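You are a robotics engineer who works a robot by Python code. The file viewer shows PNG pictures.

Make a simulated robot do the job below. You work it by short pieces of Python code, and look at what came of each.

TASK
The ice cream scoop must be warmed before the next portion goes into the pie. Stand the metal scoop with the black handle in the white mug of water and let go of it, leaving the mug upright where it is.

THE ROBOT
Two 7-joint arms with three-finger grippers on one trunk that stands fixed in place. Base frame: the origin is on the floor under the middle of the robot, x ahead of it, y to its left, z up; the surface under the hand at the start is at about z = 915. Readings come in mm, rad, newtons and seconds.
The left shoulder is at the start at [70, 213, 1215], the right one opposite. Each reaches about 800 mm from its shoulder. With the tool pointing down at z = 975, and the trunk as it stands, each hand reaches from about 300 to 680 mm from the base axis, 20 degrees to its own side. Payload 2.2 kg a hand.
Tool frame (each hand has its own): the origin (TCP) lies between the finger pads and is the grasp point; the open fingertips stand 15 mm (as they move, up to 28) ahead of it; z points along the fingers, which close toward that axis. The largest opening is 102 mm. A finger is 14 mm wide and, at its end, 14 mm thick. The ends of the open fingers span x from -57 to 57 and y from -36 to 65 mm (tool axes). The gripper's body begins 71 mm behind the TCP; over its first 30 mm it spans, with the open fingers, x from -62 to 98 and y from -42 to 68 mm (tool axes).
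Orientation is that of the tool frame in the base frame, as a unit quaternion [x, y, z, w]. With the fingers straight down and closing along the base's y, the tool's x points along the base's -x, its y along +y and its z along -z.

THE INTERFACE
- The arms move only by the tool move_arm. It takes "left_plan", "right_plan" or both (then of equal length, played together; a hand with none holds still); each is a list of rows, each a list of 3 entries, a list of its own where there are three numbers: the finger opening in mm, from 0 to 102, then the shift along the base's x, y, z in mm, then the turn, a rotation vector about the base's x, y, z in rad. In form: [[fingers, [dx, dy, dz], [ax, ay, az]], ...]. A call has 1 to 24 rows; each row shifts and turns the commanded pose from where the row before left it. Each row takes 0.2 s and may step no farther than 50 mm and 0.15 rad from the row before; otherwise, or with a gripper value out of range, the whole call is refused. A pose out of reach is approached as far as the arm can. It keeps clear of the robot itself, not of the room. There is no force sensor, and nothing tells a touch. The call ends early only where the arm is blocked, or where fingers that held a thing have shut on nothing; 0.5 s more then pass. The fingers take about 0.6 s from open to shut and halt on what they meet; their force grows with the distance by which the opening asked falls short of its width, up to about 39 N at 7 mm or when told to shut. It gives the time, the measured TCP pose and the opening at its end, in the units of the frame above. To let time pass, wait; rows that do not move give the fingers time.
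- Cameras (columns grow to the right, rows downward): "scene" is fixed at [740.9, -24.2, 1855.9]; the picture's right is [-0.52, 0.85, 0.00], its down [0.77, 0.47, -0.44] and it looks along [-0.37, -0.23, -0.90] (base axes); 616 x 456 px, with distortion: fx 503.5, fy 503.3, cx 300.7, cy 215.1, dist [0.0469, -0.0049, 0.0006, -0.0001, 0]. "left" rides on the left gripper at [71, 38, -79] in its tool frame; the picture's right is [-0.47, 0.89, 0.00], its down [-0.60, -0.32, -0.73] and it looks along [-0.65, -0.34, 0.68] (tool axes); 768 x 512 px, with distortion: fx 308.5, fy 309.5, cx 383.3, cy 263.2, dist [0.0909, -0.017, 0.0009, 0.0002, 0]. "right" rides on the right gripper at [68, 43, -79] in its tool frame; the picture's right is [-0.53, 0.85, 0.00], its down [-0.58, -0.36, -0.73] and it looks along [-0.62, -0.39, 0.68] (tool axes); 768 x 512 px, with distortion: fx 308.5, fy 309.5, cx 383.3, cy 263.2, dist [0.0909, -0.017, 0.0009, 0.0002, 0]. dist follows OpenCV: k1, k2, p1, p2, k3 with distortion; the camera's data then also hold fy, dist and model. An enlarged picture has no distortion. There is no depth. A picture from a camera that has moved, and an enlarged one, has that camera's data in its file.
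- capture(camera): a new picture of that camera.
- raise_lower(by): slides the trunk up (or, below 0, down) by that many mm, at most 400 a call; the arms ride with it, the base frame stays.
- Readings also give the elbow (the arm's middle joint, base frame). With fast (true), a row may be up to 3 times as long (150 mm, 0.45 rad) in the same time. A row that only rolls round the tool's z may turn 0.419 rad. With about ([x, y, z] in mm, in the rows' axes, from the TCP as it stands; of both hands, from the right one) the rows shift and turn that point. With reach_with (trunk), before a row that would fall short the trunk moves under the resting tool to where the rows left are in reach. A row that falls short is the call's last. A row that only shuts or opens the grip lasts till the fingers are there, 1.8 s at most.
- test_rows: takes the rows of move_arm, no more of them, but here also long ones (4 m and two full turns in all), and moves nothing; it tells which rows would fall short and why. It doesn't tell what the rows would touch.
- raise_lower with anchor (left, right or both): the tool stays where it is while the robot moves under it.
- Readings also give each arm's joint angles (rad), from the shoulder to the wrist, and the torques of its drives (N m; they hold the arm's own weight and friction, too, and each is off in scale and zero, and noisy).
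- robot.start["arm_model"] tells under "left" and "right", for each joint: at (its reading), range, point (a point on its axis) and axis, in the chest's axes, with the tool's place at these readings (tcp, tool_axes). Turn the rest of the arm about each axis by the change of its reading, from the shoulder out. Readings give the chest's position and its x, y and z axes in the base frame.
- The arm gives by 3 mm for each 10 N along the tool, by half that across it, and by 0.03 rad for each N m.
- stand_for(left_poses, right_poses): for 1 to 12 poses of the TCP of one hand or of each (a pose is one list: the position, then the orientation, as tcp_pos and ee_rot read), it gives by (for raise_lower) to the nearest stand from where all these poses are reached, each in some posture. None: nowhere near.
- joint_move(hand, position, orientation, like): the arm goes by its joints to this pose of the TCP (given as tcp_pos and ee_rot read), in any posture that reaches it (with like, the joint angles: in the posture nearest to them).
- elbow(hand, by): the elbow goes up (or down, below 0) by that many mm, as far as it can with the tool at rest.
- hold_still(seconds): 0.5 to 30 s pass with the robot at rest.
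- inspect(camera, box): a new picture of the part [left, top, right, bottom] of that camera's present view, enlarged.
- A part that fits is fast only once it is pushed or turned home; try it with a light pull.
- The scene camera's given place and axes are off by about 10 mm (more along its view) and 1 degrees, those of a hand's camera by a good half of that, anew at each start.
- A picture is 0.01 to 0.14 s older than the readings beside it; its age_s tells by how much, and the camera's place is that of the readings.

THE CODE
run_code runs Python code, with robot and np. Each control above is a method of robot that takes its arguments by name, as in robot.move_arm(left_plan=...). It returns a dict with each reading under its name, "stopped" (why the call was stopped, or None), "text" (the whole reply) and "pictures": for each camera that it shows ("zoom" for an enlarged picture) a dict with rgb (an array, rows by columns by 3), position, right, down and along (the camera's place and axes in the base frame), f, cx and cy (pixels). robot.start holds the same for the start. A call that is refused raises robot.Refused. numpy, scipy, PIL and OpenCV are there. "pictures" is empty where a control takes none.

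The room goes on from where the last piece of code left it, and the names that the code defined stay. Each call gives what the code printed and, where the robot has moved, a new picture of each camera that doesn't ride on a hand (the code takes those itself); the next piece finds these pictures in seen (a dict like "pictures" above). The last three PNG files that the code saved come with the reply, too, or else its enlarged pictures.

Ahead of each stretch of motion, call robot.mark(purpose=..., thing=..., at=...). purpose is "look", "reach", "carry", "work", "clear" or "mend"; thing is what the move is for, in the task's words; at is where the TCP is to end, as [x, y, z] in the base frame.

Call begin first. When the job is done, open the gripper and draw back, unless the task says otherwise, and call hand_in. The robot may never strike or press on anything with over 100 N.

Request:
begin()

```text
The code runs in /workdir/runs/start0.
t: 0.0
left_tcp_pos: [484.1, 65.0, 1273.5]
left_ee_rot: [0.0, 1.0, 0.0, 0.0]
left_gripper_width: 100.2
left_joint angles: [2.059, 0.253, -1.403, 1.154, -1.222, 2.011, -2.122]
left_joint torques: [12.32, 0.22, 1.89, -3.88, 0.0, 0.19, 0.41]
left_elbow: [330.8, 261.8, 1357.3]
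right_tcp_pos: [453.2, -349.3, 1254.4]
right_ee_rot: [0.001, 1.0, 0.0, 0.0]
right_gripper_width: 99.6
right_joint angles: [2.293, 0.956, -1.784, 1.414, -1.211, 2.011, -2.649]
right_joint torques: [14.64, -4.88, 8.42, -1.1, -0.01, 0.0, 0.04]
right_elbow: [218.6, -446.4, 1339.6]
trunk travel left (down, up): [-753.0, 187.0]
chest position: [0.8, 1.1, 1215.5]
chest axes: [[1.0, -0.0002, 0.0], [0.0002, 1.0, 0.0], [0.0, 0.0, 1.0]]
at 0 s; pictures: scene
```

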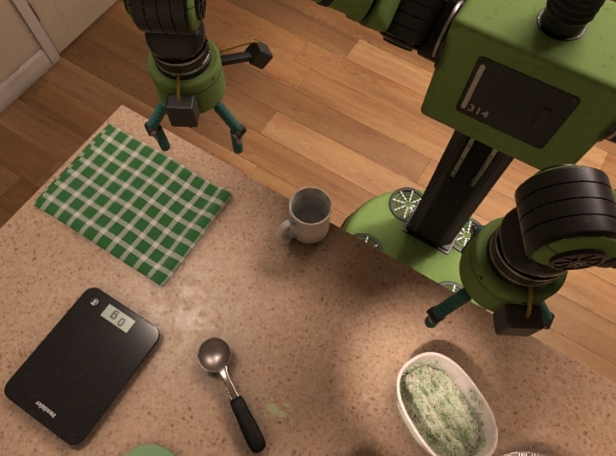

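```python
import numpy as np, cv2
from PIL import Image
print(robot.start.keys())
print(robot.start['arm_model'])
p=robot.start['pictures']['scene']
print({k:v for k,v in p.items() if k!='rgb'})
L=robot.capture(camera='left'); R=robot.capture(camera='right')
print(L['text'])
for n,r in (('left',L),('right',R)):
    q=r['pictures'][n]
    print({k:v for k,v in q.items() if k!='rgb'})
    Image.fromarray(q['rgb']).save(n+'.png')
```

```text
dict_keys(['stopped', 'text', 't', 'left_tcp_pos', 'left_ee_rot', 'left_gripper_width', 'left_joint angles', 'left_joint torques', 'left_elbow', 'right_tcp_pos', 'right_ee_rot', 'right_gripper_width', 'right_joint angles', 'right_joint torques', 'right_elbow', 'trunk travel left (down, up)', 'chest position', 'chest axes', 'pictures', 'arm_model'])
{'left': {'at': [2.05966, 0.2536, -1.40272, 1.15454, -1.22243, 2.00992, -2.12145], 'range': [[-1.15192, 2.96706], [-0.40143, 2.56563], [-2.56563, 2.56563], [0.03491, 2.51327], [-2.86234, 2.86234], [-2.00713, 2.00713], [-3.00197, 3.00197]], 'point': [[70.0, 146.2, 0.0], [70.0, 213.3, 0.0], [147.3, 236.0, 41.1], [331.8, 261.5, 144.7], [394.8, 210.5, 191.4], [484.4, 64.4, 271.9], [484.4, 64.4, 216.9]], 'axis': [[0.0, -1.0, 0.0], [-0.4696, 0.0, 0.8829], [-0.8547, -0.2509, -0.4546], [0.5, -0.162, -0.8507], [-0.4734, 0.7714, -0.4251], [0.8523, 0.5231, 0.0002], [-0.0001, -0.0001, 1.0]], 'slides': [False, False, False, False, False, False, False], 'tcp': [484.5, 64.5, 58.4], 'tool_axes': [[-1.0, 0.0002, -0.0001], [0.0002, 1.0, 0.0001], [0.0001, 0.0001, -1.0]]}, 'right': {'at': [2.29406, 0.95679, -1.78408, 1.41302, -1.21143, 2.00992, -2.64871], 'range': [[-1.15192, 2.96706], [-0.40143, 2.56563], [-2.56563, 2.56563], [0.03491, 2.51327], [-2.86234, 2.86234], [-2.00713, 2.00713], [-3.00197, 3.00197]], 'point':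 [[70.0, -146.2, 0.0], [70.0, -213.3, 0.0], [109.1, -287.2, 34.5], [221.5, -443.6, 125.6], [301.5, -431.2, 172.7], [452.5, -350.3, 253.2], [452.5, -350.3, 198.2]], 'axis': [[0.0, -1.0, 0.0], [0.6618, 0.0, -0.7497], [0.4319, -0.8173, 0.3813], [-0.5172, 0.1219, 0.8472], [0.7976, 0.4276, 0.4254], [-0.4725, 0.8814, -0.0001], [0.0003, 0.0, -1.0]], 'slides': [False, False, False, False, False, False, False], 'tcp': [452.5, -350.3, 39.7], 'tool_axes': [[-1.0, 0.0008, -0.0003], [0.0008, 1.0, 0.0], [0.0003, 0.0, -1.0]]}}
{'position': array([ 740.9,  -24.2, 1855.9]), 'right': array([-0.5239,  0.8518,  0.    ]), 'down': array([ 0.7656,  0.4709, -0.4383]), 'along': array([-0.3733, -0.2296, -0.8988]), 'f': 503.5, 'cx': 300.7, 'cy': 215.1, 'fy': 503.3, 'dist': array([ 0.0469, -0.0049,  0.0006, -0.0001,  0.    ]), 'model': 'radial', 'age_s': 0.034}
taken
{'position': array([ 413.3,  101.2, 1352.8]), 'right': array([4.653e-01, 8.852e-01, 8.000e-04]), 'down': array([ 0.6038, -0.3181,  0.731 ]), 'along': array([ 0.6473, -0.3397, -0.6824]), 'f': 308.5, 'cx': 383.3, 'cy': 263.2, 'fy': 309.5, 'dist': array([ 0.0909, -0.017 ,  0.0009,  0.0002,  0.    ]), 'model': 'radial', 'age_s': 0.025}
{'position': array([ 384.7, -308.3, 1333.3]), 'right': array([5.359e-01, 8.443e-01, 5.000e-04]), 'down': array([ 0.5758, -0.366 ,  0.731 ]), 'along': array([ 0.6174, -0.3915, -0.6823]), 'f': 308.5, 'cx': 383.3, 'cy': 263.2, 'fy': 309.5, 'dist': array([ 0.0909, -0.017 ,  0.0009,  0.0002,  0.    ]), 'model': 'radial', 'age_s': 0.032}
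at 0 s; pictures: left.png, right.png
```

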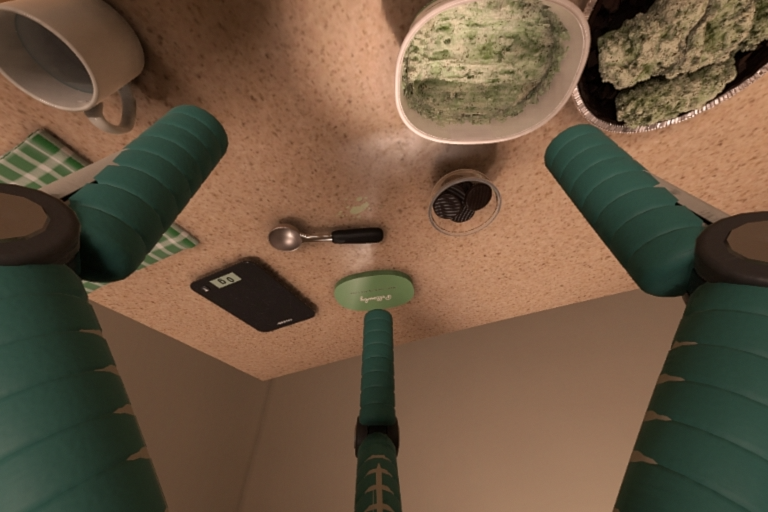

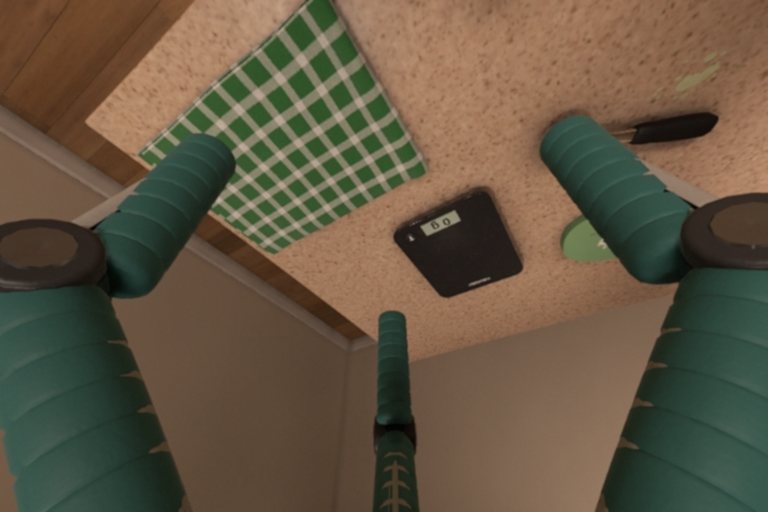

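```python
S0=robot.start['pictures']['scene']; L0=L['pictures']['left']; R0=R['pictures']['right']
def zoom(cam,box,name):
    r=robot.inspect(camera=cam,box=box); q=r['pictures']['zoom']
    Image.fromarray(q['rgb']).save(name+'.png')
    print(name,q['rgb'].shape,{k:v for k,v in q.items() if k!='rgb'})
    return q
zs=zoom('scene',[160,325,300,456],'zs')
zm=zoom('scene',[260,170,360,260],'zm')
zl=zoom('left',[255,195,395,285],'zl')
```

```text
zs (456, 616, 3) {'position': array([ 740.9,  -24.2, 1855.9]), 'right': array([-0.5239,  0.8518,  0.    ]), 'down': array([ 0.7656,  0.4709, -0.4383]), 'along': array([-0.3733, -0.2296, -0.8988]), 'f': 1776.8, 'cx': 555.8, 'cy': -385.7, 'age_s': 0.034}
zm (456, 616, 3) {'position': array([ 740.9,  -24.2, 1855.9]), 'right': array([-0.5239,  0.8518,  0.    ]), 'down': array([ 0.7656,  0.4709, -0.4383]), 'along': array([-0.3733, -0.2296, -0.8988]), 'f': 2548.5, 'cx': 260.9, 'cy': 228.1, 'age_s': 0.034}
zl (512, 768, 3) {'position': array([ 413.3,  101.2, 1352.8]), 'right': array([4.653e-01, 8.852e-01, 8.000e-04]), 'down': array([ 0.6038, -0.3181,  0.731 ]), 'along': array([ 0.6473, -0.3397, -0.6824]), 'f': 1714.9, 'cx': 702.9, 'cy': 383.8, 'age_s': 0.025}
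at 0 s; pictures: zs.png, zm.png, zl.png
```

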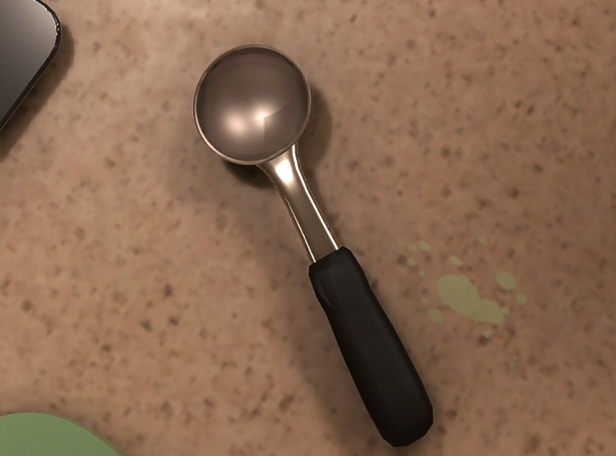

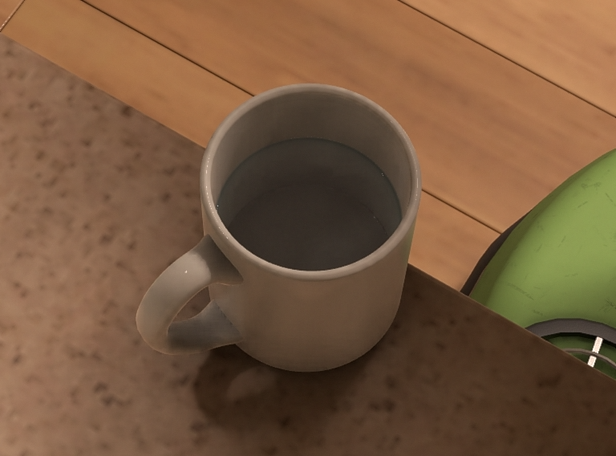

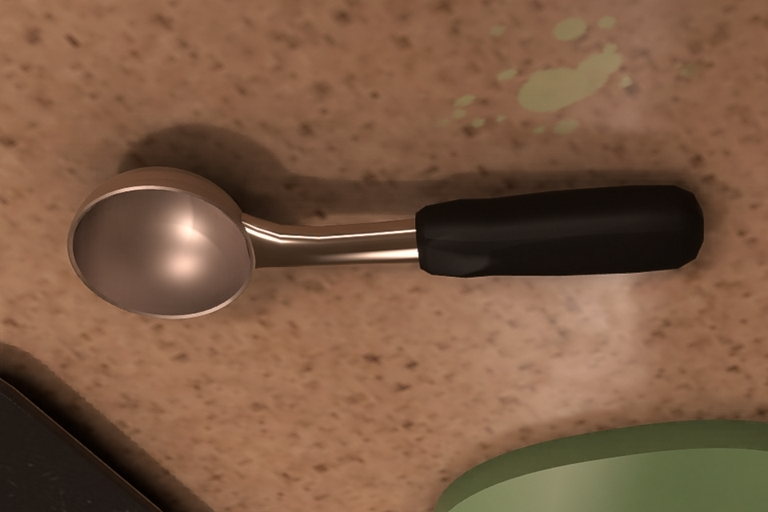

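```python
zlm=zoom('left',[0,0,180,150],'zlm')
zr=zoom('right',[600,40,760,170],'zr')
zr2=zoom('right',[380,170,540,310],'zr2')
```

```text
zlm (512, 768, 3) {'position': array([ 413.3,  101.2, 1352.8]), 'right': array([4.653e-01, 8.852e-01, 8.000e-04]), 'down': array([ 0.6038, -0.3181,  0.731 ]), 'along': array([ 0.6473, -0.3397, -0.6824]), 'f': 1118.4, 'cx': 1363.5, 'cy': 887.5, 'age_s': 0.025}
zr (512, 768, 3) {'position': array([ 384.7, -308.3, 1333.3]), 'right': array([5.359e-01, 8.443e-01, 5.000e-04]), 'down': array([ 0.5758, -0.366 ,  0.731 ]), 'along': array([ 0.6174, -0.3915, -0.6823]), 'f': 1280.9, 'cx': -754.6, 'cy': 867.0, 'age_s': 0.032}
zr2 (512, 768, 3) {'position': array([ 384.7, -308.3, 1333.3]), 'right': array([5.359e-01, 8.443e-01, 5.000e-04]), 'down': array([ 0.5758, -0.366 ,  0.731 ]), 'along': array([ 0.6174, -0.3915, -0.6823]), 'f': 1138.7, 'cx': 107.0, 'cy': 340.3, 'age_s': 0.032}
at 0 s; pictures: zlm.png, zr.png, zr2.png
```

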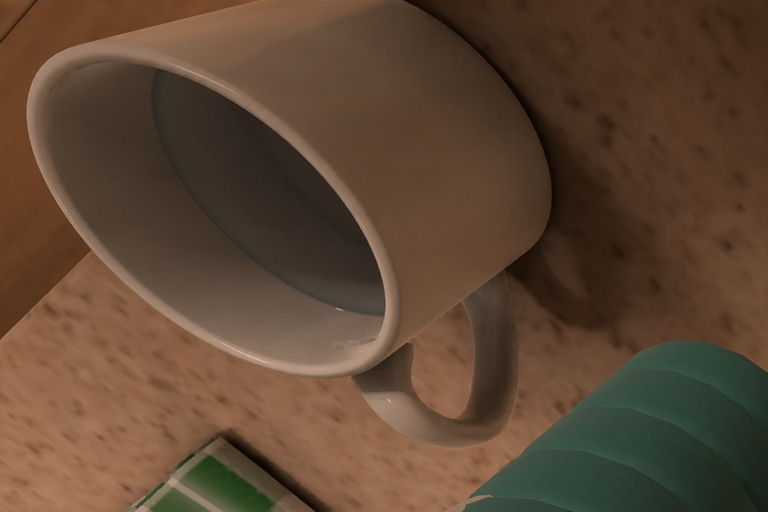

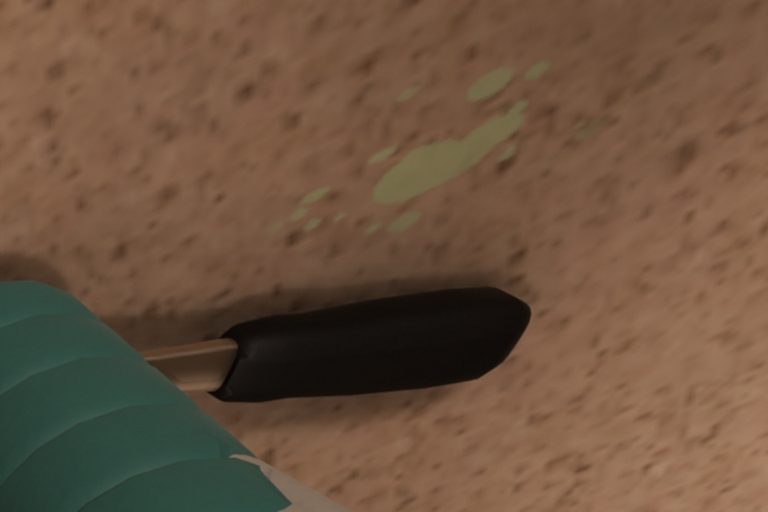

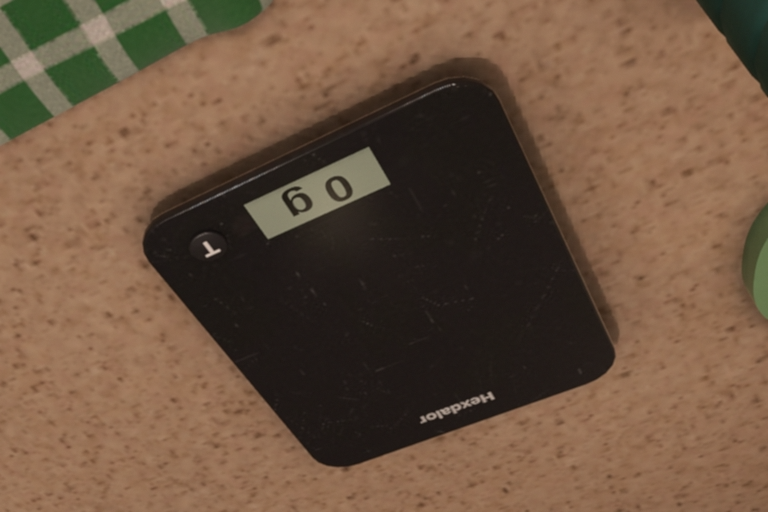

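```python
def ray(c,u,v):
    if 'dist' in c:
        K=np.array([[c['f'],0,c['cx']],[0,c.get('fy',c['f']),c['cy']],[0,0,1.]])
        x,y=cv2.undistortPoints(np.array([[[u,v]]],float),K,np.array(c['dist'],float))[0,0]
    else:
        x=(u-c['cx'])/c['f']; y=(v-c['cy'])/c['f']
    d=x*np.array(c['right'])+y*np.array(c['down'])+np.array(c['along'])
    return np.array(c['position'],float),d/np.linalg.norm(d)
def onz(c,u,v,z):
    o,d=ray(c,u,v); return o+d*(z-o[2])/d[2]
def tri(*obs):
    A=np.zeros((3,3));b=np.zeros(3);rs=[ray(*o) for o in obs]
    for o,d in rs:
        M=np.eye(3)-np.outer(d,d);A+=M;b+=M@o
    p=np.linalg.solve(A,b)
    return p.round(1),[round(float(np.linalg.norm(np.cross(p-o,d))),1) for o,d in rs]
def proj(c,P):
    P=np.atleast_2d(P)-np.array(c['position'])
    x=P@np.array(c['right']);y=P@np.array(c['down']);z=P@np.array(c['along'])
    x=x/z;y=y/z
    if 'dist' in c:
        k1,k2,p1,p2,k3=c['dist'];r2=x*x+y*y;f=1+k1*r2+k2*r2**2
        x,y=x*f+2*p1*x*y+p2*(r2+2*x*x),y*f+p1*(r2+2*y*y)+2*p2*x*y
    return np.c_[c['f']*x+c['cx'],c.get('fy',c['f'])*y+c['cy']]
np.set_printoptions(suppress=True,precision=3)
# spot (flat on the counter)
sp=[(zs,506,280),(zl,569,28),(zr,490,83)]
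print('spot',tri(*sp),[onz(*o,915) for o in sp], tri(*sp[:2]),tri(*sp[1:]))
sp=[(zs,435,317),(zl,565,127),(zr,405,221)]
print('spot2',tri(*sp),[onz(*o,915) for o in sp])
sp=[(zs,406,441),(zl,703,226),(zr,522,325)]
print('handle end',tri(*sp),[onz(*o,927) for o in sp])
sp=[(zs,326,256),(zl,417,240),(zr,228,364)]
print('handle start',tri(*sp),[onz(*o,930) for o in sp])
sp=[(zs,252.5,104),(zl,162,252)]
print('bowl rim c',tri(*sp),[onz(*o,945) for o in sp])
```

```text
spot (array([671.2, -80.6, 921.3]), [13.2, 6.5, 9.4]) [array([677.37 , -92.395, 915.   ]), array([668.222, -78.732, 915.   ]), array([675.738, -66.452, 915.   ])] (array([677.9, -90.3, 895.7]), [3.9, 3.9]) (array([663.8, -74.3, 927.7]), [2.6, 2.6])
spot2 (array([ 703.5, -100.7,  921.2]), [13.6, 6.4, 10.3]) [array([ 710.275, -113.08 ,  915.   ]), array([700.476, -99.613, 915.   ]), array([708.089, -86.339, 915.   ])]
handle end (array([754.2, -77.8, 931.6]), [17.9, 7.2, 13.9]) [array([763.714, -93.54 , 927.   ]), array([749.416, -75.091, 927.   ]), array([756.868, -60.353, 927.   ])]
handle start (array([ 708.9, -158.3,  941.2]), [14.4, 7.1, 11.2]) [array([ 715.462, -172.838,  930.   ]), array([ 708.359, -160.611,  930.   ]), array([ 718.663, -141.855,  930.   ])]
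bowl rim c (array([ 675.9, -246.4,  923.7]), [2.5, 2.5]) [array([ 675.803, -243.276,  945.   ]), array([ 663.959, -226.91 ,  945.   ])]
at 0 s; pictures: none, as the robot has not moved
```

```python
from scipy.spatial.transform import Rotation as Rot
def zq(cam,box):
    return robot.inspect(camera=cam,box=[int(b) for b in box])['pictures']['zoom']
def rect(c,x0,y0,n,res,z=915):
    xs=x0+(np.arange(n)-n/2+.5)*res; ys=y0+(np.arange(n)-n/2+.5)*res
    X,Y=np.meshgrid(xs,ys,indexing='ij')
    uv=proj(c,np.c_[X.ravel(),Y.ravel(),np.full(X.size,z)]).reshape(n,n,2).astype(np.float32)
    return cv2.remap(c['rgb'],uv[...,0],uv[...,1],cv2.INTER_CUBIC)
ims=[rect(c,650,-250,500,2) for c in (S0,L0,R0)]
Image.fromarray(np.hstack(ims)).save('rect.png')
```

```text
at 0 s; pictures: rect.png
```

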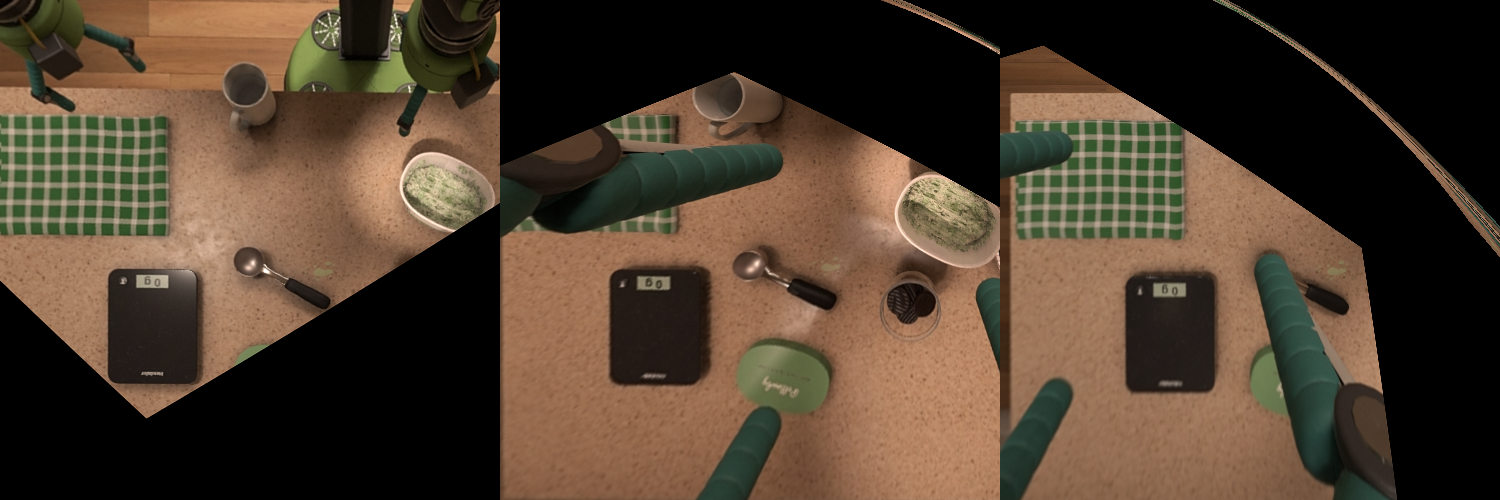

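```python
X0,X1,Y0,Y1,RES=320,900,-760,150,0.7
gx=np.arange(X0,X1,RES);gy=np.arange(Y0,Y1,RES)
GX,GY=np.meshgrid(gx,gy,indexing='ij')
def mosaic(cam,W,H,tw,th,vmax=None,z=915):
    out=np.zeros(GX.shape+(3,),np.uint8);best=np.full(GX.shape,9.)
    P=np.c_[GX.ravel(),GY.ravel(),np.full(GX.size,z)]
    for top in range(0,vmax or H,th):
        for left in range(0,W,tw):
            q=zq(cam,[left,top,min(W,left+tw),min(H,top+th)])
            uv=proj(q,P).reshape(GX.shape+(2,)).astype(np.float32)
            h,w=q['rgb'].shape[:2]
            d=np.maximum(abs(uv[...,0]-w/2)/(w/2-2),abs(uv[...,1]-h/2)/(h/2-2))
            im=cv2.remap(q['rgb'],uv[...,0],uv[...,1],cv2.INTER_LINEAR)
            m=(d<1)&(d<best)&(((P-q['position'])@q['along']).reshape(GX.shape)>0)
            out[m]=im[m];best[m]=d[m]
    return out
MS=mosaic('scene',616,456,154,114)
ML=mosaic('left',768,512,192,128,384)
MR=mosaic('right',768,512,192,128,384)
Image.fromarray(np.vstack([MS,ML,MR])).resize((650,1243)).save('mos.png')
```

```text
at 0 s; pictures: mos.png
```

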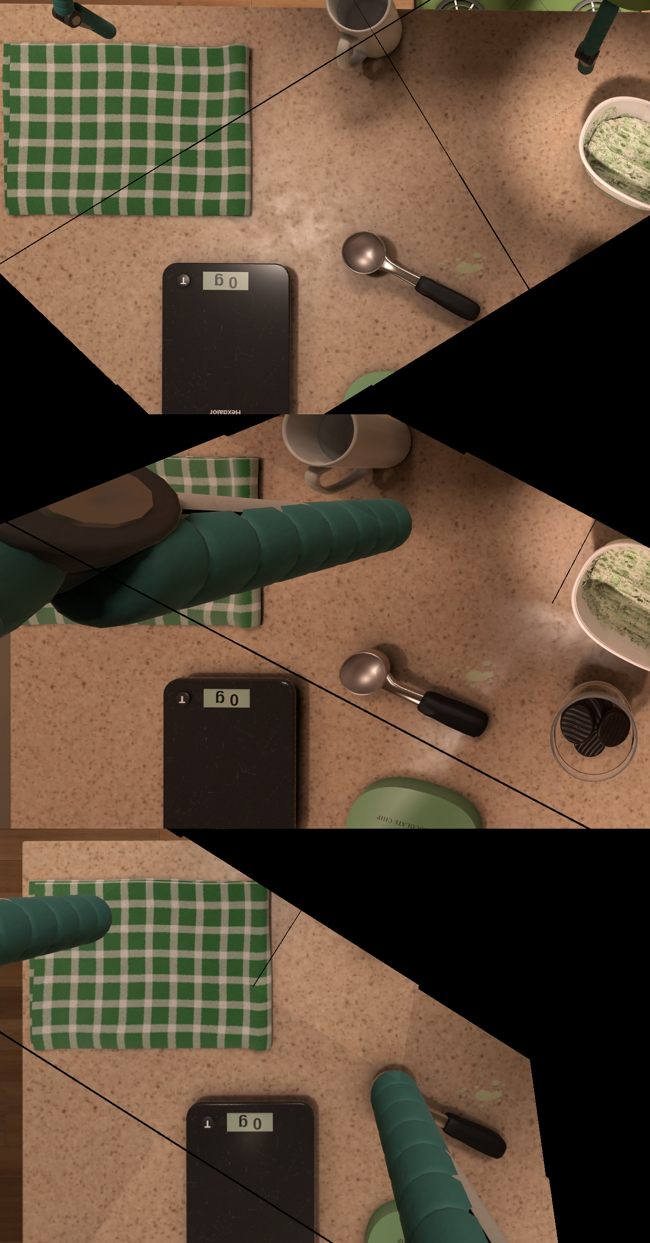

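```python
from scipy.optimize import least_squares
def prep(M):
    g=np.log(M.astype(np.float32).mean(2)+5)
    f=M.astype(float)
    ok=((f[...,0]>f[...,1]*1.2)&(f[...,0]>85)).astype(np.uint8)
    ok=cv2.morphologyEx(ok,cv2.MORPH_CLOSE,np.ones((9,9)))&(M.sum(2)>0)
    ok=cv2.erode(ok,np.ones((9,9)))
    return np.clip(cv2.GaussianBlur(g,(0,0),1.2)-cv2.GaussianBlur(g,(0,0),5),-.15,.15)*ok,ok
def match(A,B,h=26,s=55,step=30,thr=.6):
    a,oa=prep(A);b,ob=prep(B);out=[]
    for i in range(h+s,a.shape[0]-h-s,step):
        for j in range(h+s,a.shape[1]-h-s,step):
            if oa[i-h:i+h+1,j-h:j+h+1].mean()<.98: continue
            r=cv2.matchTemplate(b[i-h-s:i+h+s+1,j-h-s:j+h+s+1],a[i-h:i+h+1,j-h:j+h+1],cv2.TM_CCOEFF_NORMED)
            k,l=np.unravel_index(r.argmax(),r.shape)
            if r[k,l]<thr or min(k,l)<1 or max(k,l)>2*s-1: continue
            if ob[i+k-s-h:i+k-s+h+1,j+l-s-h:j+l-s+h+1].mean()<.95: continue
            dk=.5*(r[k-1,l]-r[k+1,l])/(r[k-1,l]-2*r[k,l]+r[k+1,l]);dl=.5*(r[k,l-1]-r[k,l+1])/(r[k,l-1]-2*r[k,l]+r[k,l+1])
            out.append([gx[i],gy[j],gx[i]+(k-s+dk)*RES,gy[j]+(l-s+dl)*RES])
    return np.array(out)
mm={(0,1):match(MS,ML),(0,2):match(MS,MR),(1,2):match(ML,MR)}
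print({k:len(v) for k,v in mm.items()})
C0=[S0,L0,R0]
def hit(i,xy,x):
    o=np.array(C0[i]['position']);d=np.c_[xy,np.full(len(xy),915)]-o
    d=Rot.from_rotvec(x[6*i+3:6*i+6]).apply(d);o=o+x[6*i:6*i+3]
    return (o+d*((915+x[18]-o[2])/d[:,2])[:,None])[:,:2]
sig=np.r_[7,7,12,[np.radians(.7)]*3,([3.5]*3+[np.radians(.4)]*3)*2,3]
def res(x):
    r=[x/sig]
    for (i,j),m in mm.items():
        e=(hit(i,m[:,:2],x)-hit(j,m[:,2:],x)).ravel()/.6
        r.append(e/(1+e*e/9)**.25)
    return np.concatenate(r)
so=least_squares(res,np.zeros(19),x_scale=sig);xb=so.x
cov=np.linalg.inv(so.jac.T@so.jac)
for i in range(3): print(xb[6*i:6*i+3],np.degrees(xb[6*i+3:6*i+6]),np.sqrt(np.diag(cov))[6*i:6*i+3])
print(xb[18],np.std(so.fun[19:]),np.median(abs(so.fun[19:])), so.fun[:19])
```

```text
{(0, 1): 147, (0, 2): 126, (1, 2): 142}
[-11.234   6.702  -6.71 ] [ 0.76  -0.445  0.258] [3.373 2.867 4.744]
[ 3.659  1.426 -1.555] [ 0.207 -0.323  0.359] [2.487 2.66  2.183]
[-0.851 -3.102  0.807] [-0.031  0.172 -0.431] [2.536 2.729 2.151]
0.9693172538322795 0.32513490504609643 0.06678109073559146 [-1.605  0.957 -0.559  1.086 -0.635  0.369  1.046  0.408 -0.444  0.517
 -0.806  0.898 -0.243 -0.886  0.231 -0.077  0.429 -1.077  0.323]
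at 0 s; pictures: none, as the robot has not moved
```

```python
def fix(c,i,x=None):
    x=xb if x is None else x
    c=dict(c);Rr=Rot.from_rotvec(x[6*i+3:6*i+6])
    c['position']=np.array(c['position'])+x[6*i:6*i+3]
    for k in('right','down','along'): c[k]=Rr.apply(np.array(c[k]))
    return c
Zs,Zm,Zl,Zlm,Zr=fix(zs,0),fix(zm,0),fix(zl,1),fix(zlm,1),fix(zr,2)
print('spot',tri((Zs,506,280),(Zl,569,28),(Zr,490,83)))
print('hend',tri((Zs,408,438),(Zl,698,226),(Zr,510,330)))
print('hstart',tri((Zs,326,256),(Zl,417,240),(Zr,228,364)))
def fitcirc(obs,p0):
    def f(p):
        return np.array([np.linalg.norm(onz(c,u,v,p[2])[:2]-p[:2])-p[3] for c,pts in obs for u,v in pts])
    s=least_squares(f,p0);return s.x,s.fun
mugobs=[(Zm,[(310,84),(421,185),(311,280),(200,180),(232,114),(392,117),(390,252),(232,251)]),(Zlm,[(27,112),(105,41),(400,305),(320,378),(90,250),(200,340),(250,94),(350,192)])]
print('mug rim',fitcirc(mugobs,[380,-230,1010,40]))
def fitc3(obs,p0):
    def f(p):
        n=np.array([p[4],p[5],1]);o_=[]
        for c,pts in obs:
            for u,v in pts:
                o,d=ray(c,u,v);P=o+d*((p[:3]-o)@n)/(d@n);o_.append(np.linalg.norm(P-p[:3])-p[3])
        return np.array(o_)
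    s=least_squares(f,p0);return s.x,s.fun
print('bowl rim',fitc3([(Zs,[(252,44),(311,102),(252,165),(193,105),(211,61),(293,61),(294,146),(211,148)]),(Zl,[(68,243),(148,185),(256,262),(175,319),(95,200),(228,215),(100,293),(235,300)])],[670,-230,945,28,0,0]))
for u,v in [(310,372),(370,352),(255,356)]: print('base',onz(Zm,u,v,918))
for u,v in [(551,195),(500,75),(440,20)]: print('base',onz(Zlm,u,v,918))
print('water',fitcirc([(Zm,[(310,138),(250,155),(370,160),(219,200),(400,205)]),(Zlm,[(152,100),(170,165),(220,235),(290,289),(345,310)])],[380,-230,980,36]))
zf=zoom('scene',[120,40,280,160],'zf')
zf2=zoom('scene',[410,240,570,360],'zf2')
zl2=zoom('left',[262,200,390,275],'zl2')
```

```text
spot (array([674.2, -73. , 916.6]), [0.2, 0.2, 0.0])
hend (array([756.8, -71.8, 926.8]), [2.5, 0.8, 2.1])
hstart (array([ 711.7, -151.3,  936.7]), [0.7, 0.8, 0.7])
mug rim (array([ 365.605, -215.01 , 1012.726,   40.424]), array([-0.542, -0.143, -0.305,  0.218, -0.657, -0.475,  0.061,  0.256,
       -0.299,  0.455, -0.46 , -0.277,  0.743,  0.624,  1.077, -0.276]))
bowl rim (array([ 673.15 , -223.161,  943.447,   29.098,    0.034,    0.054]), array([ 0.147,  0.177,  0.244,  0.044,  0.945, -0.707,  0.763, -0.721,
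        0.009,  0.368,  0.137,  0.317, -0.372, -0.524, -0.471, -0.356]))
base [ 396.563 -193.828  918.   ]
base [ 376.732 -178.16   918.   ]
base [ 402.268 -215.772  918.   ]
base [ 396.687 -194.918  918.   ]
base [ 367.576 -177.93   918.   ]
base [ 350.269 -180.858  918.   ]
water (array([ 365.939, -214.895,  979.35 ,   34.937]), array([-0.145,  0.32 , -0.206, -0.032,  0.34 , -0.172, -0.264,  0.355,
        0.338, -0.535]))
zf (456, 616, 3) {'position': array([ 740.9,  -24.2, 1855.9]), 'right': array([-0.524,  0.852,  0.   ]), 'down': array([ 0.766,  0.471, -0.438]), 'along': array([-0.373, -0.23 , -0.899]), 'f': 1919.9, 'cx': 689.5, 'cy': 664.4, 'age_s': 0.034}
zf2 (456, 616, 3) {'position': array([ 740.9,  -24.2, 1855.9]), 'right': array([-0.524,  0.852,  0.   ]), 'down': array([ 0.766,  0.471, -0.438]), 'along': array([-0.373, -0.23 , -0.899]), 'f': 1918.6, 'cx': -405.6, 'cy': -93.4, 'age_s': 0.034}
zl2 (512, 768, 3) {'position': array([ 413.3,  101.2, 1352.8]), 'right': array([0.465, 0.885, 0.001]), 'down': array([ 0.604, -0.318,  0.731]), 'along': array([ 0.647, -0.34 , -0.682]), 'f': 1874.7, 'cx': 727.3, 'cy': 411.0, 'age_s': 0.025}
at 0 s; pictures: zf.png, zf2.png, zl2.png
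```

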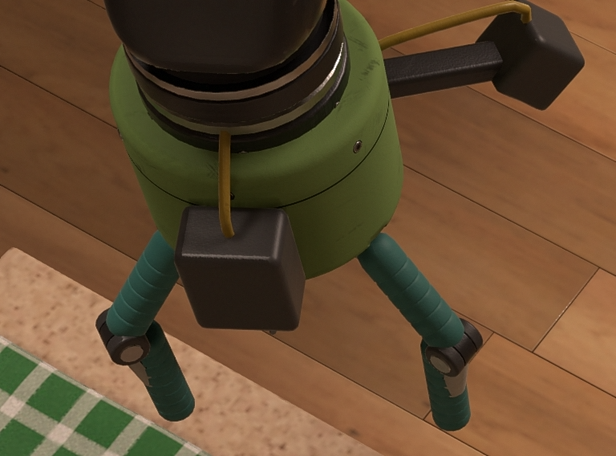

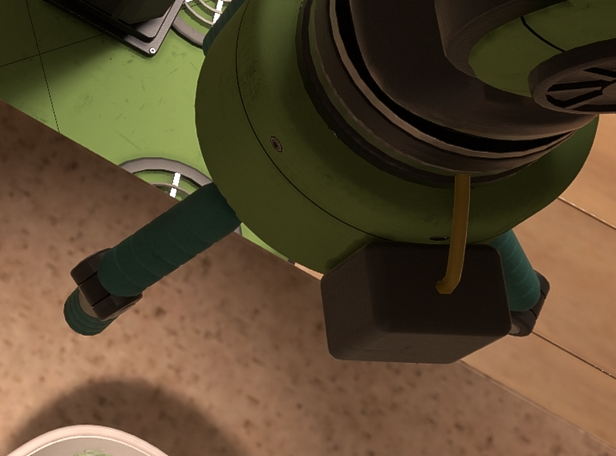

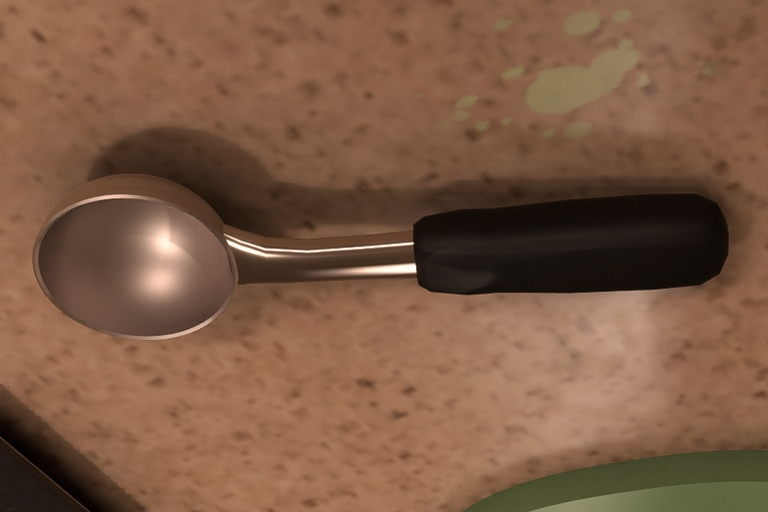

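```python
B=np.array([673.15,-223.2,943.4]);E=np.array([757.,-71,927])
a=(E-B)*[1,1,0];a/=np.linalg.norm(a);nrm=np.array([a[1],-a[0],0])
print(a,nrm,np.degrees(np.arctan2(a[1],a[0])))
# visual hull of the black handle
ss=np.arange(70,190,1.);ts=np.arange(-30,30,.5);hs=np.arange(905,960,.5)
Sg,Tg,Hg=np.meshgrid(ss,ts,hs,indexing='ij')
P=B*[1,1,0]+Sg[...,None]*a+Tg[...,None]*nrm+Hg[...,None]*np.array([0,0,1])
ins=np.ones(Sg.shape,bool)
for c in (Zs,Zl,Zr):
    m=(c['rgb'][...,0]<62).astype(np.uint8);m=cv2.morphologyEx(m,cv2.MORPH_CLOSE,np.ones((9,9)));m=cv2.morphologyEx(m,cv2.MORPH_OPEN,np.ones((9,9)))
    uv=proj(c,P.reshape(-1,3)).round().astype(int)
    ins&=m[uv[:,1].clip(0,m.shape[0]-1),uv[:,0].clip(0,m.shape[1]-1)].reshape(Sg.shape)>0
for k in range(6,116,6):
    if ins[k].any(): print(ss[k],'t',Tg[k][ins[k]].min(),Tg[k][ins[k]].max(),'h',Hg[k][ins[k]].min(),Hg[k][ins[k]].max(),'c',Tg[k][ins[k]].mean().round(1),Hg[k][ins[k]].mean().round(1))
Image.fromarray(np.hstack([ins[k].T[::-1].astype(np.uint8)*255 for k in range(14,108,15)])).resize((1260,165)).save('hull.png')
# finger tips
def TR(r,h): return np.array(r[h+'_tcp_pos']),Rot.from_quat(r[h+'_ee_rot'])
pr,Rr=TR(robot.start,'right');pl,Rl=TR(robot.start,'left')
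ims=[]
for z_,p_,R_ in((zf,pr,Rr),(zf2,pl,Rl)):
    im=z_['rgb'].copy()
    for an in (90,210,330):
        for zz in (15,8,-10,-30):
            t=np.array([57*np.cos(np.radians(an)),57*np.sin(np.radians(an)),zz])
            u,v=proj(fix(z_,0),p_+R_.apply(t))[0];cv2.circle(im,(int(u),int(v)),3,(255,0,0),-1)
    ims.append(im)
Image.fromarray(np.hstack(ims)).save('f.png')
ims=[]
for z_,i,p_,R_ in((R0,2,pr,Rr),(L0,1,pl,Rl)):
    im=z_['rgb'].copy()
    for an in (90,210,330):
        for zz in (15,8,-10,-30):
            t=np.array([57*np.cos(np.radians(an)),57*np.sin(np.radians(an)),zz])
            u,v=proj(fix(z_,i),p_+R_.apply(t))[0];cv2.circle(im,(int(u),int(v)),3,(255,0,0),-1)
            u,v=proj(z_,p_+R_.apply(t))[0];cv2.circle(im,(int(u),int(v)),3,(255,255,0),-1)
    ims.append(im)
Image.fromarray(np.hstack(ims)).save('f2.png')
```

```text
[ 0.483  0.876 -0.   ] [ 0.876 -0.483  0.   ] 61.14875895510277
82.0 t -9.0 13.0 h 907.0 943.0 c -0.2 932.0
88.0 t -12.5 12.0 h 909.0 959.5 c -1.5 936.5
94.0 t -13.0 14.0 h 905.0 959.5 c -0.4 934.0
100.0 t -13.5 13.5 h 905.0 959.5 c -0.4 931.6
106.0 t -13.5 13.5 h 905.0 959.5 c -0.4 930.2
112.0 t -13.5 14.5 h 905.0 959.5 c -0.5 929.6
118.0 t -14.0 14.5 h 905.0 959.5 c -0.5 929.9
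124.0 t -14.5 15.0 h 905.0 959.5 c -0.7 929.5
130.0 t -15.0 15.5 h 905.0 959.5 c -0.9 929.3
136.0 t -15.0 15.0 h 905.0 959.5 c -0.7 929.7
142.0 t -15.5 15.0 h 905.0 959.5 c -1.0 929.1
148.0 t -15.5 15.5 h 905.0 959.0 c -1.1 928.8
154.0 t -15.0 15.5 h 905.0 952.5 c -0.7 927.3
160.0 t -14.5 15.0 h 905.0 946.5 c -0.1 925.4
166.0 t -13.5 13.5 h 905.0 940.0 c 0.4 922.9
172.0 t -10.0 10.0 h 905.0 934.0 c 1.7 921.6
at 0 s; pictures: hull.png, f.png, f2.png
```

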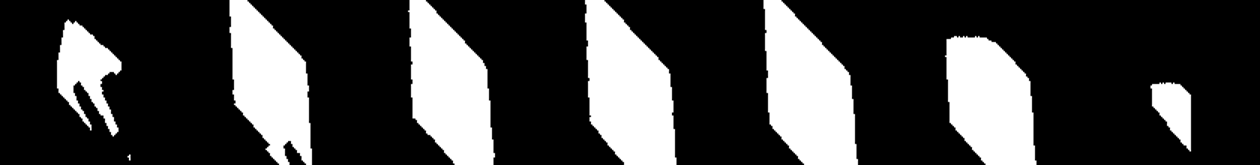

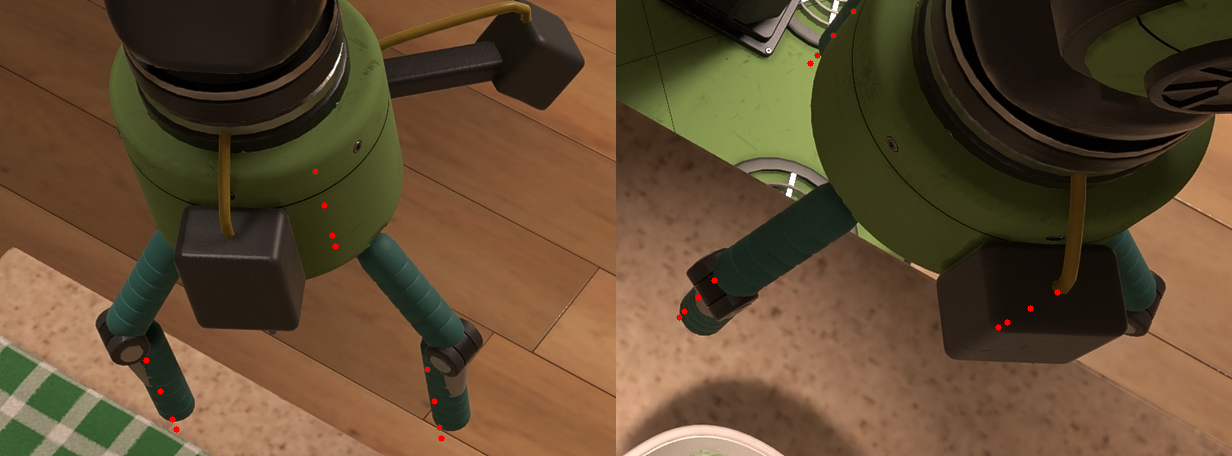

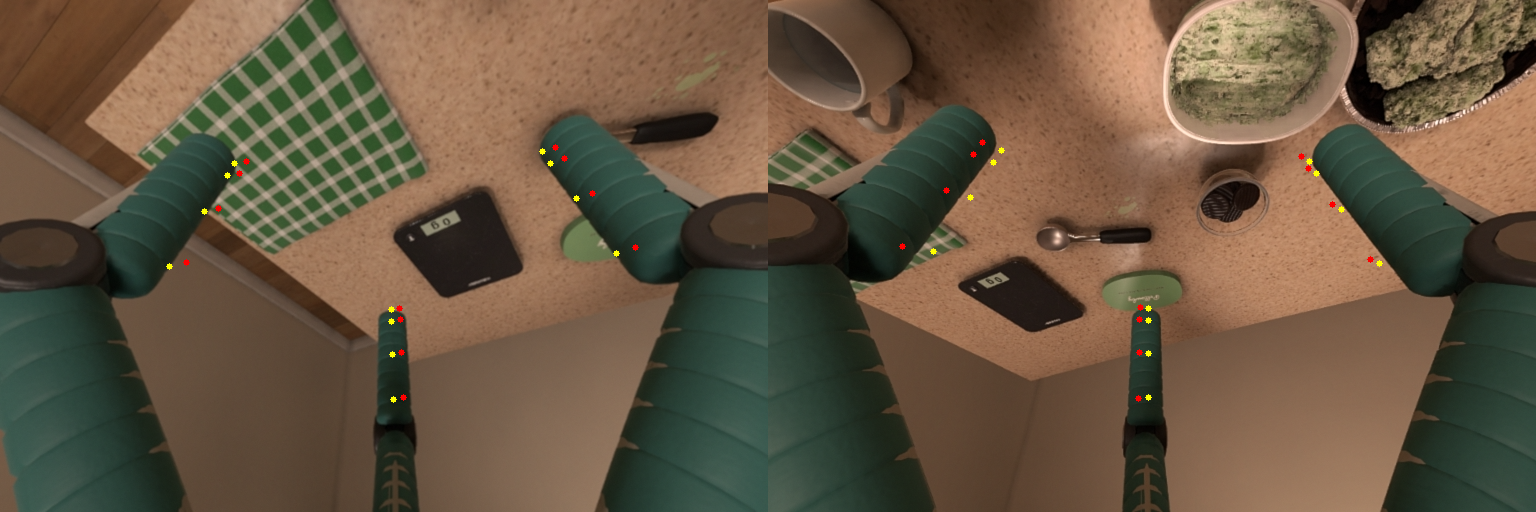

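```python
fr1=zoom('right',[0,110,300,310],'fr1')
fr2=zoom('right',[468,100,768,300],'fr2')
fr3=zoom('right',[260,295,530,475],'fr3')
```

```text
fr1 (512, 768, 3) {'position': array([ 384.7, -308.3, 1333.3]), 'right': array([0.536, 0.844, 0.001]), 'down': array([ 0.576, -0.366,  0.731]), 'along': array([ 0.617, -0.392, -0.682]), 'f': 808.6, 'cx': 951.5, 'cy': 390.6, 'age_s': 0.032}
fr2 (512, 768, 3) {'position': array([ 384.7, -308.3, 1333.3]), 'right': array([0.536, 0.844, 0.001]), 'down': array([ 0.576, -0.366,  0.731]), 'along': array([ 0.617, -0.392, -0.682]), 'f': 810.9, 'cx': -187.8, 'cy': 416.3, 'age_s': 0.032}
fr3 (512, 768, 3) {'position': array([ 384.7, -308.3, 1333.3]), 'right': array([0.536, 0.844, 0.001]), 'down': array([ 0.576, -0.366,  0.731]), 'along': array([ 0.617, -0.392, -0.682]), 'f': 893.0, 'cx': 351.6, 'cy': -83.3, 'age_s': 0.032}
at 0 s; pictures: fr1.png, fr2.png, fr3.png
```

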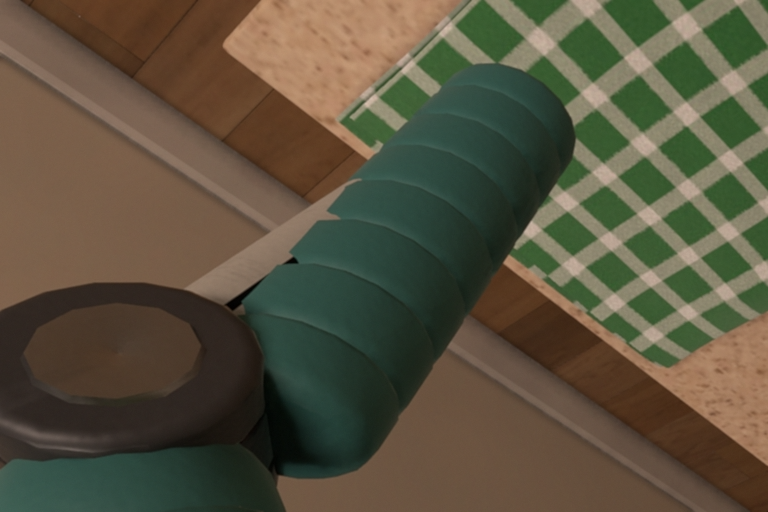

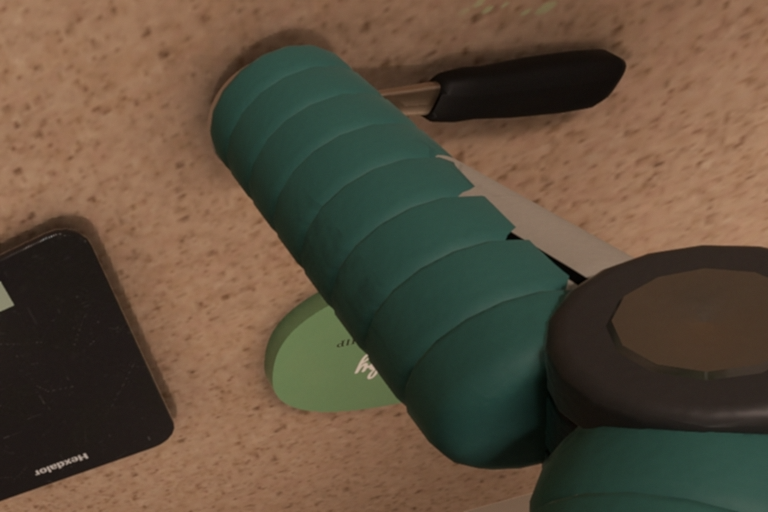

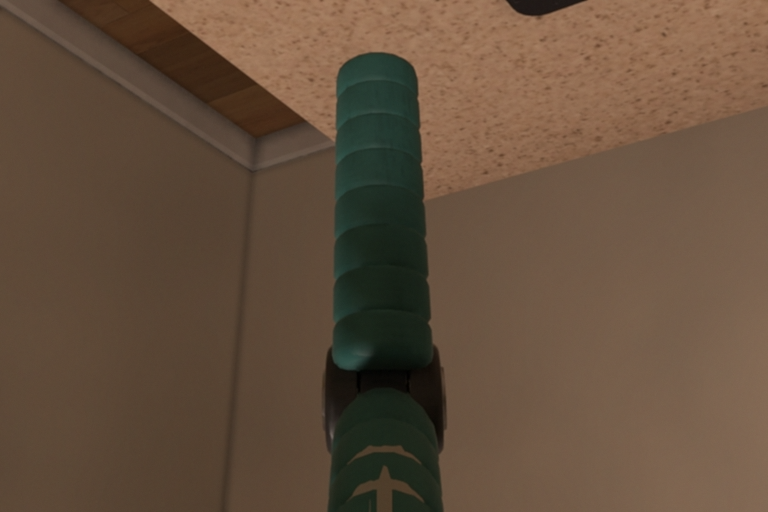

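```python
def az(c,i,R_,pts):
    o=[]
    for u,v in pts:
        d=R_.inv().apply(ray(fix(c,i),u,v)[1]);o.append((round(np.degrees(np.arctan2(d[1],d[0]))%360,2),round(d[2]/np.hypot(d[0],d[1]),3)))
    return np.array(o).tolist()
print(az(fr1,2,Rr,[(455,78),(385,143),(245,297)]),az(fr1,2,Rr,[(570,160),(515,243),(465,318),(402,407)]),az(fr1,2,Rr,[(535,77),(113,352)]))
print(az(fr2,2,Rr,[(222,160),(300,265),(365,350),(404,400)]),az(fr2,2,Rr,[(345,62),(410,121),(440,152)]),az(fr2,2,Rr,[(250,63),(707,320)]))
print(az(fr3,2,Rr,[(336,90),(335,200),(333,330)]),az(fr3,2,Rr,[(418,90),(425,220),(432,330)]),az(fr3,2,Rr,[(377,52)]))
print(Rr.inv().apply(fix(R0,2)['position']-pr),Rl.inv().apply(fix(L0,1)['position']-pl))
fl1=zoom('left',[0,90,300,290],'fl1')
fl2=zoom('left',[468,110,768,310],'fl2')
fl3=zoom('left',[250,295,520,475],'fl3')
```

```text
[[265.64, 1.251], [266.19, 1.037], [266.1, 0.704]] [[254.24, 1.248], [254.54, 1.006], [254.78, 0.832], [255.2, 0.663]] [[260.77, 1.391], [268.85, 0.574]]
[[168.25, 1.272], [167.8, 0.966], [167.43, 0.778], [167.21, 0.685]] [[156.03, 1.28], [155.87, 1.082], [155.97, 0.999]] [[161.44, 1.453], [153.18, 0.604]]
[[213.94, 0.629], [213.89, 0.478], [213.89, 0.331]] [[207.85, 0.627], [207.88, 0.452], [207.83, 0.33]] [[210.83, 0.688]]
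[ 69.427  37.759 -79.707] [ 67.141  37.626 -77.745]
fl1 (512, 768, 3) {'position': array([ 413.3,  101.2, 1352.8]), 'right': array([0.465, 0.885, 0.001]), 'down': array([ 0.604, -0.318,  0.731]), 'along': array([ 0.647, -0.34 , -0.682]), 'f': 813.2, 'cx': 954.4, 'cy': 442.1, 'age_s': 0.025}
fl2 (512, 768, 3) {'position': array([ 413.3,  101.2, 1352.8]), 'right': array([0.465, 0.885, 0.001]), 'down': array([ 0.604, -0.318,  0.731]), 'along': array([ 0.647, -0.34 , -0.682]), 'f': 809.2, 'cx': -186.9, 'cy': 390.8, 'age_s': 0.025}
fl3 (512, 768, 3) {'position': array([ 413.3,  101.2, 1352.8]), 'right': array([0.465, 0.885, 0.001]), 'down': array([ 0.604, -0.318,  0.731]), 'along': array([ 0.647, -0.34 , -0.682]), 'f': 892.7, 'cx': 379.3, 'cy': -83.3, 'age_s': 0.025}
at 0 s; pictures: fl1.png, fl2.png, fl3.png
```

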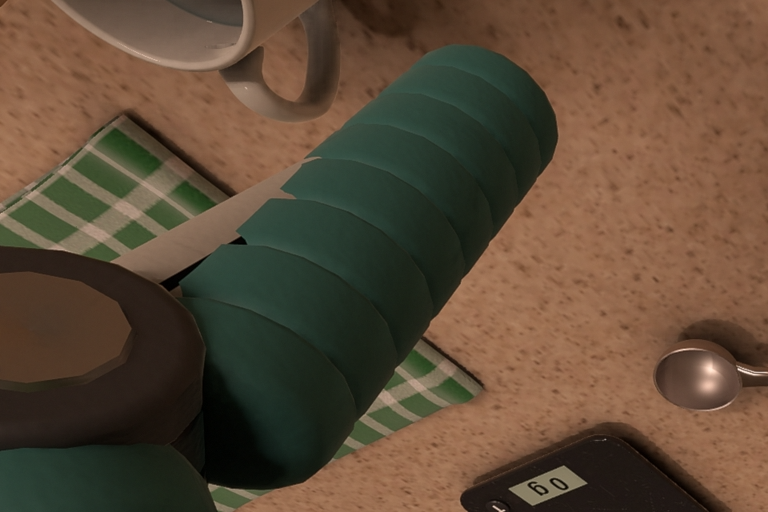

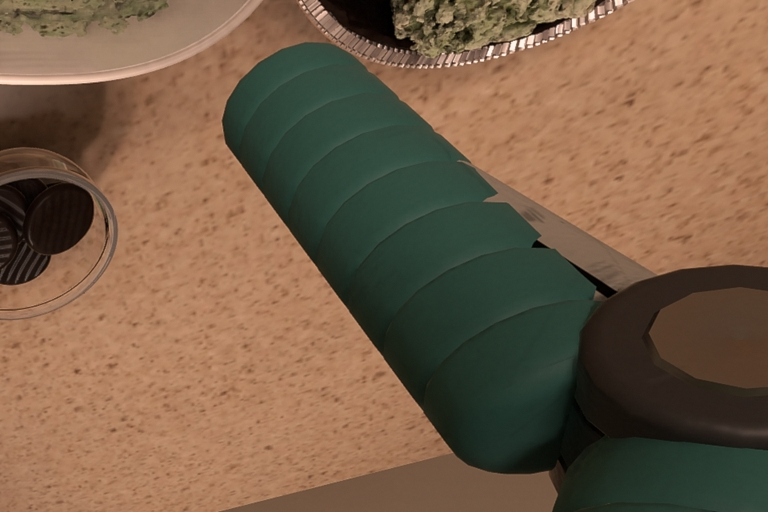

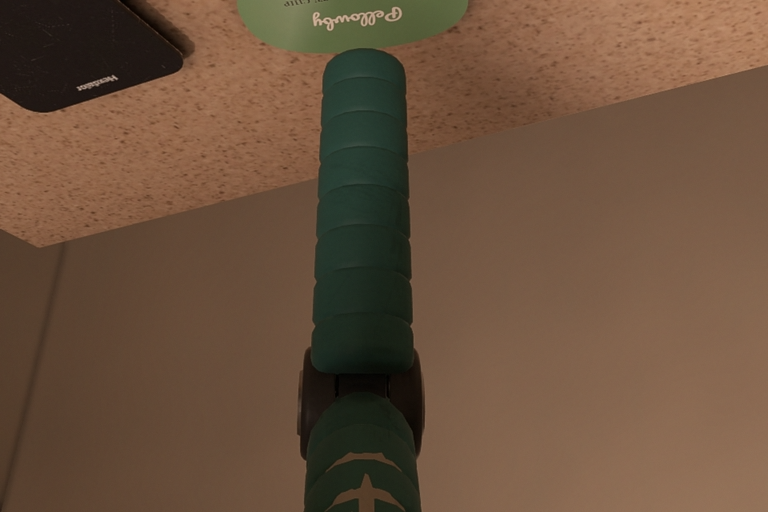

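```python
edges={2:[(330,+1,fr1,[(455,78),(385,143)]),(330,-1,fr1,[(570,160),(515,243)]),(90,+1,fr2,[(222,160),(300,265)]),(90,-1,fr2,[(345,62),(410,121)]),(210,+1,fr3,[(336,90),(335,200)]),(210,-1,fr3,[(418,90),(425,220)])],
1:[(330,+1,fl1,[(400,80),(342,127)]),(330,-1,fl1,[(550,163),(490,243)]),(90,+1,fl2,[(228,148),(287,225)]),(90,-1,fl2,[(368,70),(432,127)]),(210,+1,fl3,[(322,90),(317,200)]),(210,-1,fl3,[(406,90),(409,200)])]}
for i,R_,r in((2,Rr,56.8),(1,Rl,57.1)):
    def f(p):
        o=[]
        for an,sg,c,pts in edges[i]:
            F=r*np.array([np.cos(np.radians(an)),np.sin(np.radians(an))])-p[:2]
            for u,v in pts:
                d=R_.inv().apply(ray(fix(c,i),u,v)[1])[:2];d/=np.linalg.norm(d)
                o.append(F[0]*d[1]-F[1]*d[0]-sg*p[2])
        return np.array(o)
    s=least_squares(f,[68,40,7]);print(i,s.x,s.fun)
print(az(fl3,1,Rl,[(365,48)]),az(fl1,1,Rl,[(515,63)]),az(fl2,1,Rl,[(260,62)]))
```

```text
2 [60.524 37.168  6.706] [-0.387  0.241 -0.195  0.157  0.191 -0.308  0.056 -0.122  0.153  0.044
 -0.013  0.052]
1 [61.421 30.983  6.816] [-0.24   0.126 -0.336  0.122  0.142 -0.369  0.1   -0.19   0.095  0.137
  0.065  0.128]
[[208.21, 0.687]] [[259.41, 1.515]] [[156.65, 1.35]]
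at 0 s; pictures: none, as the robot has not moved
```

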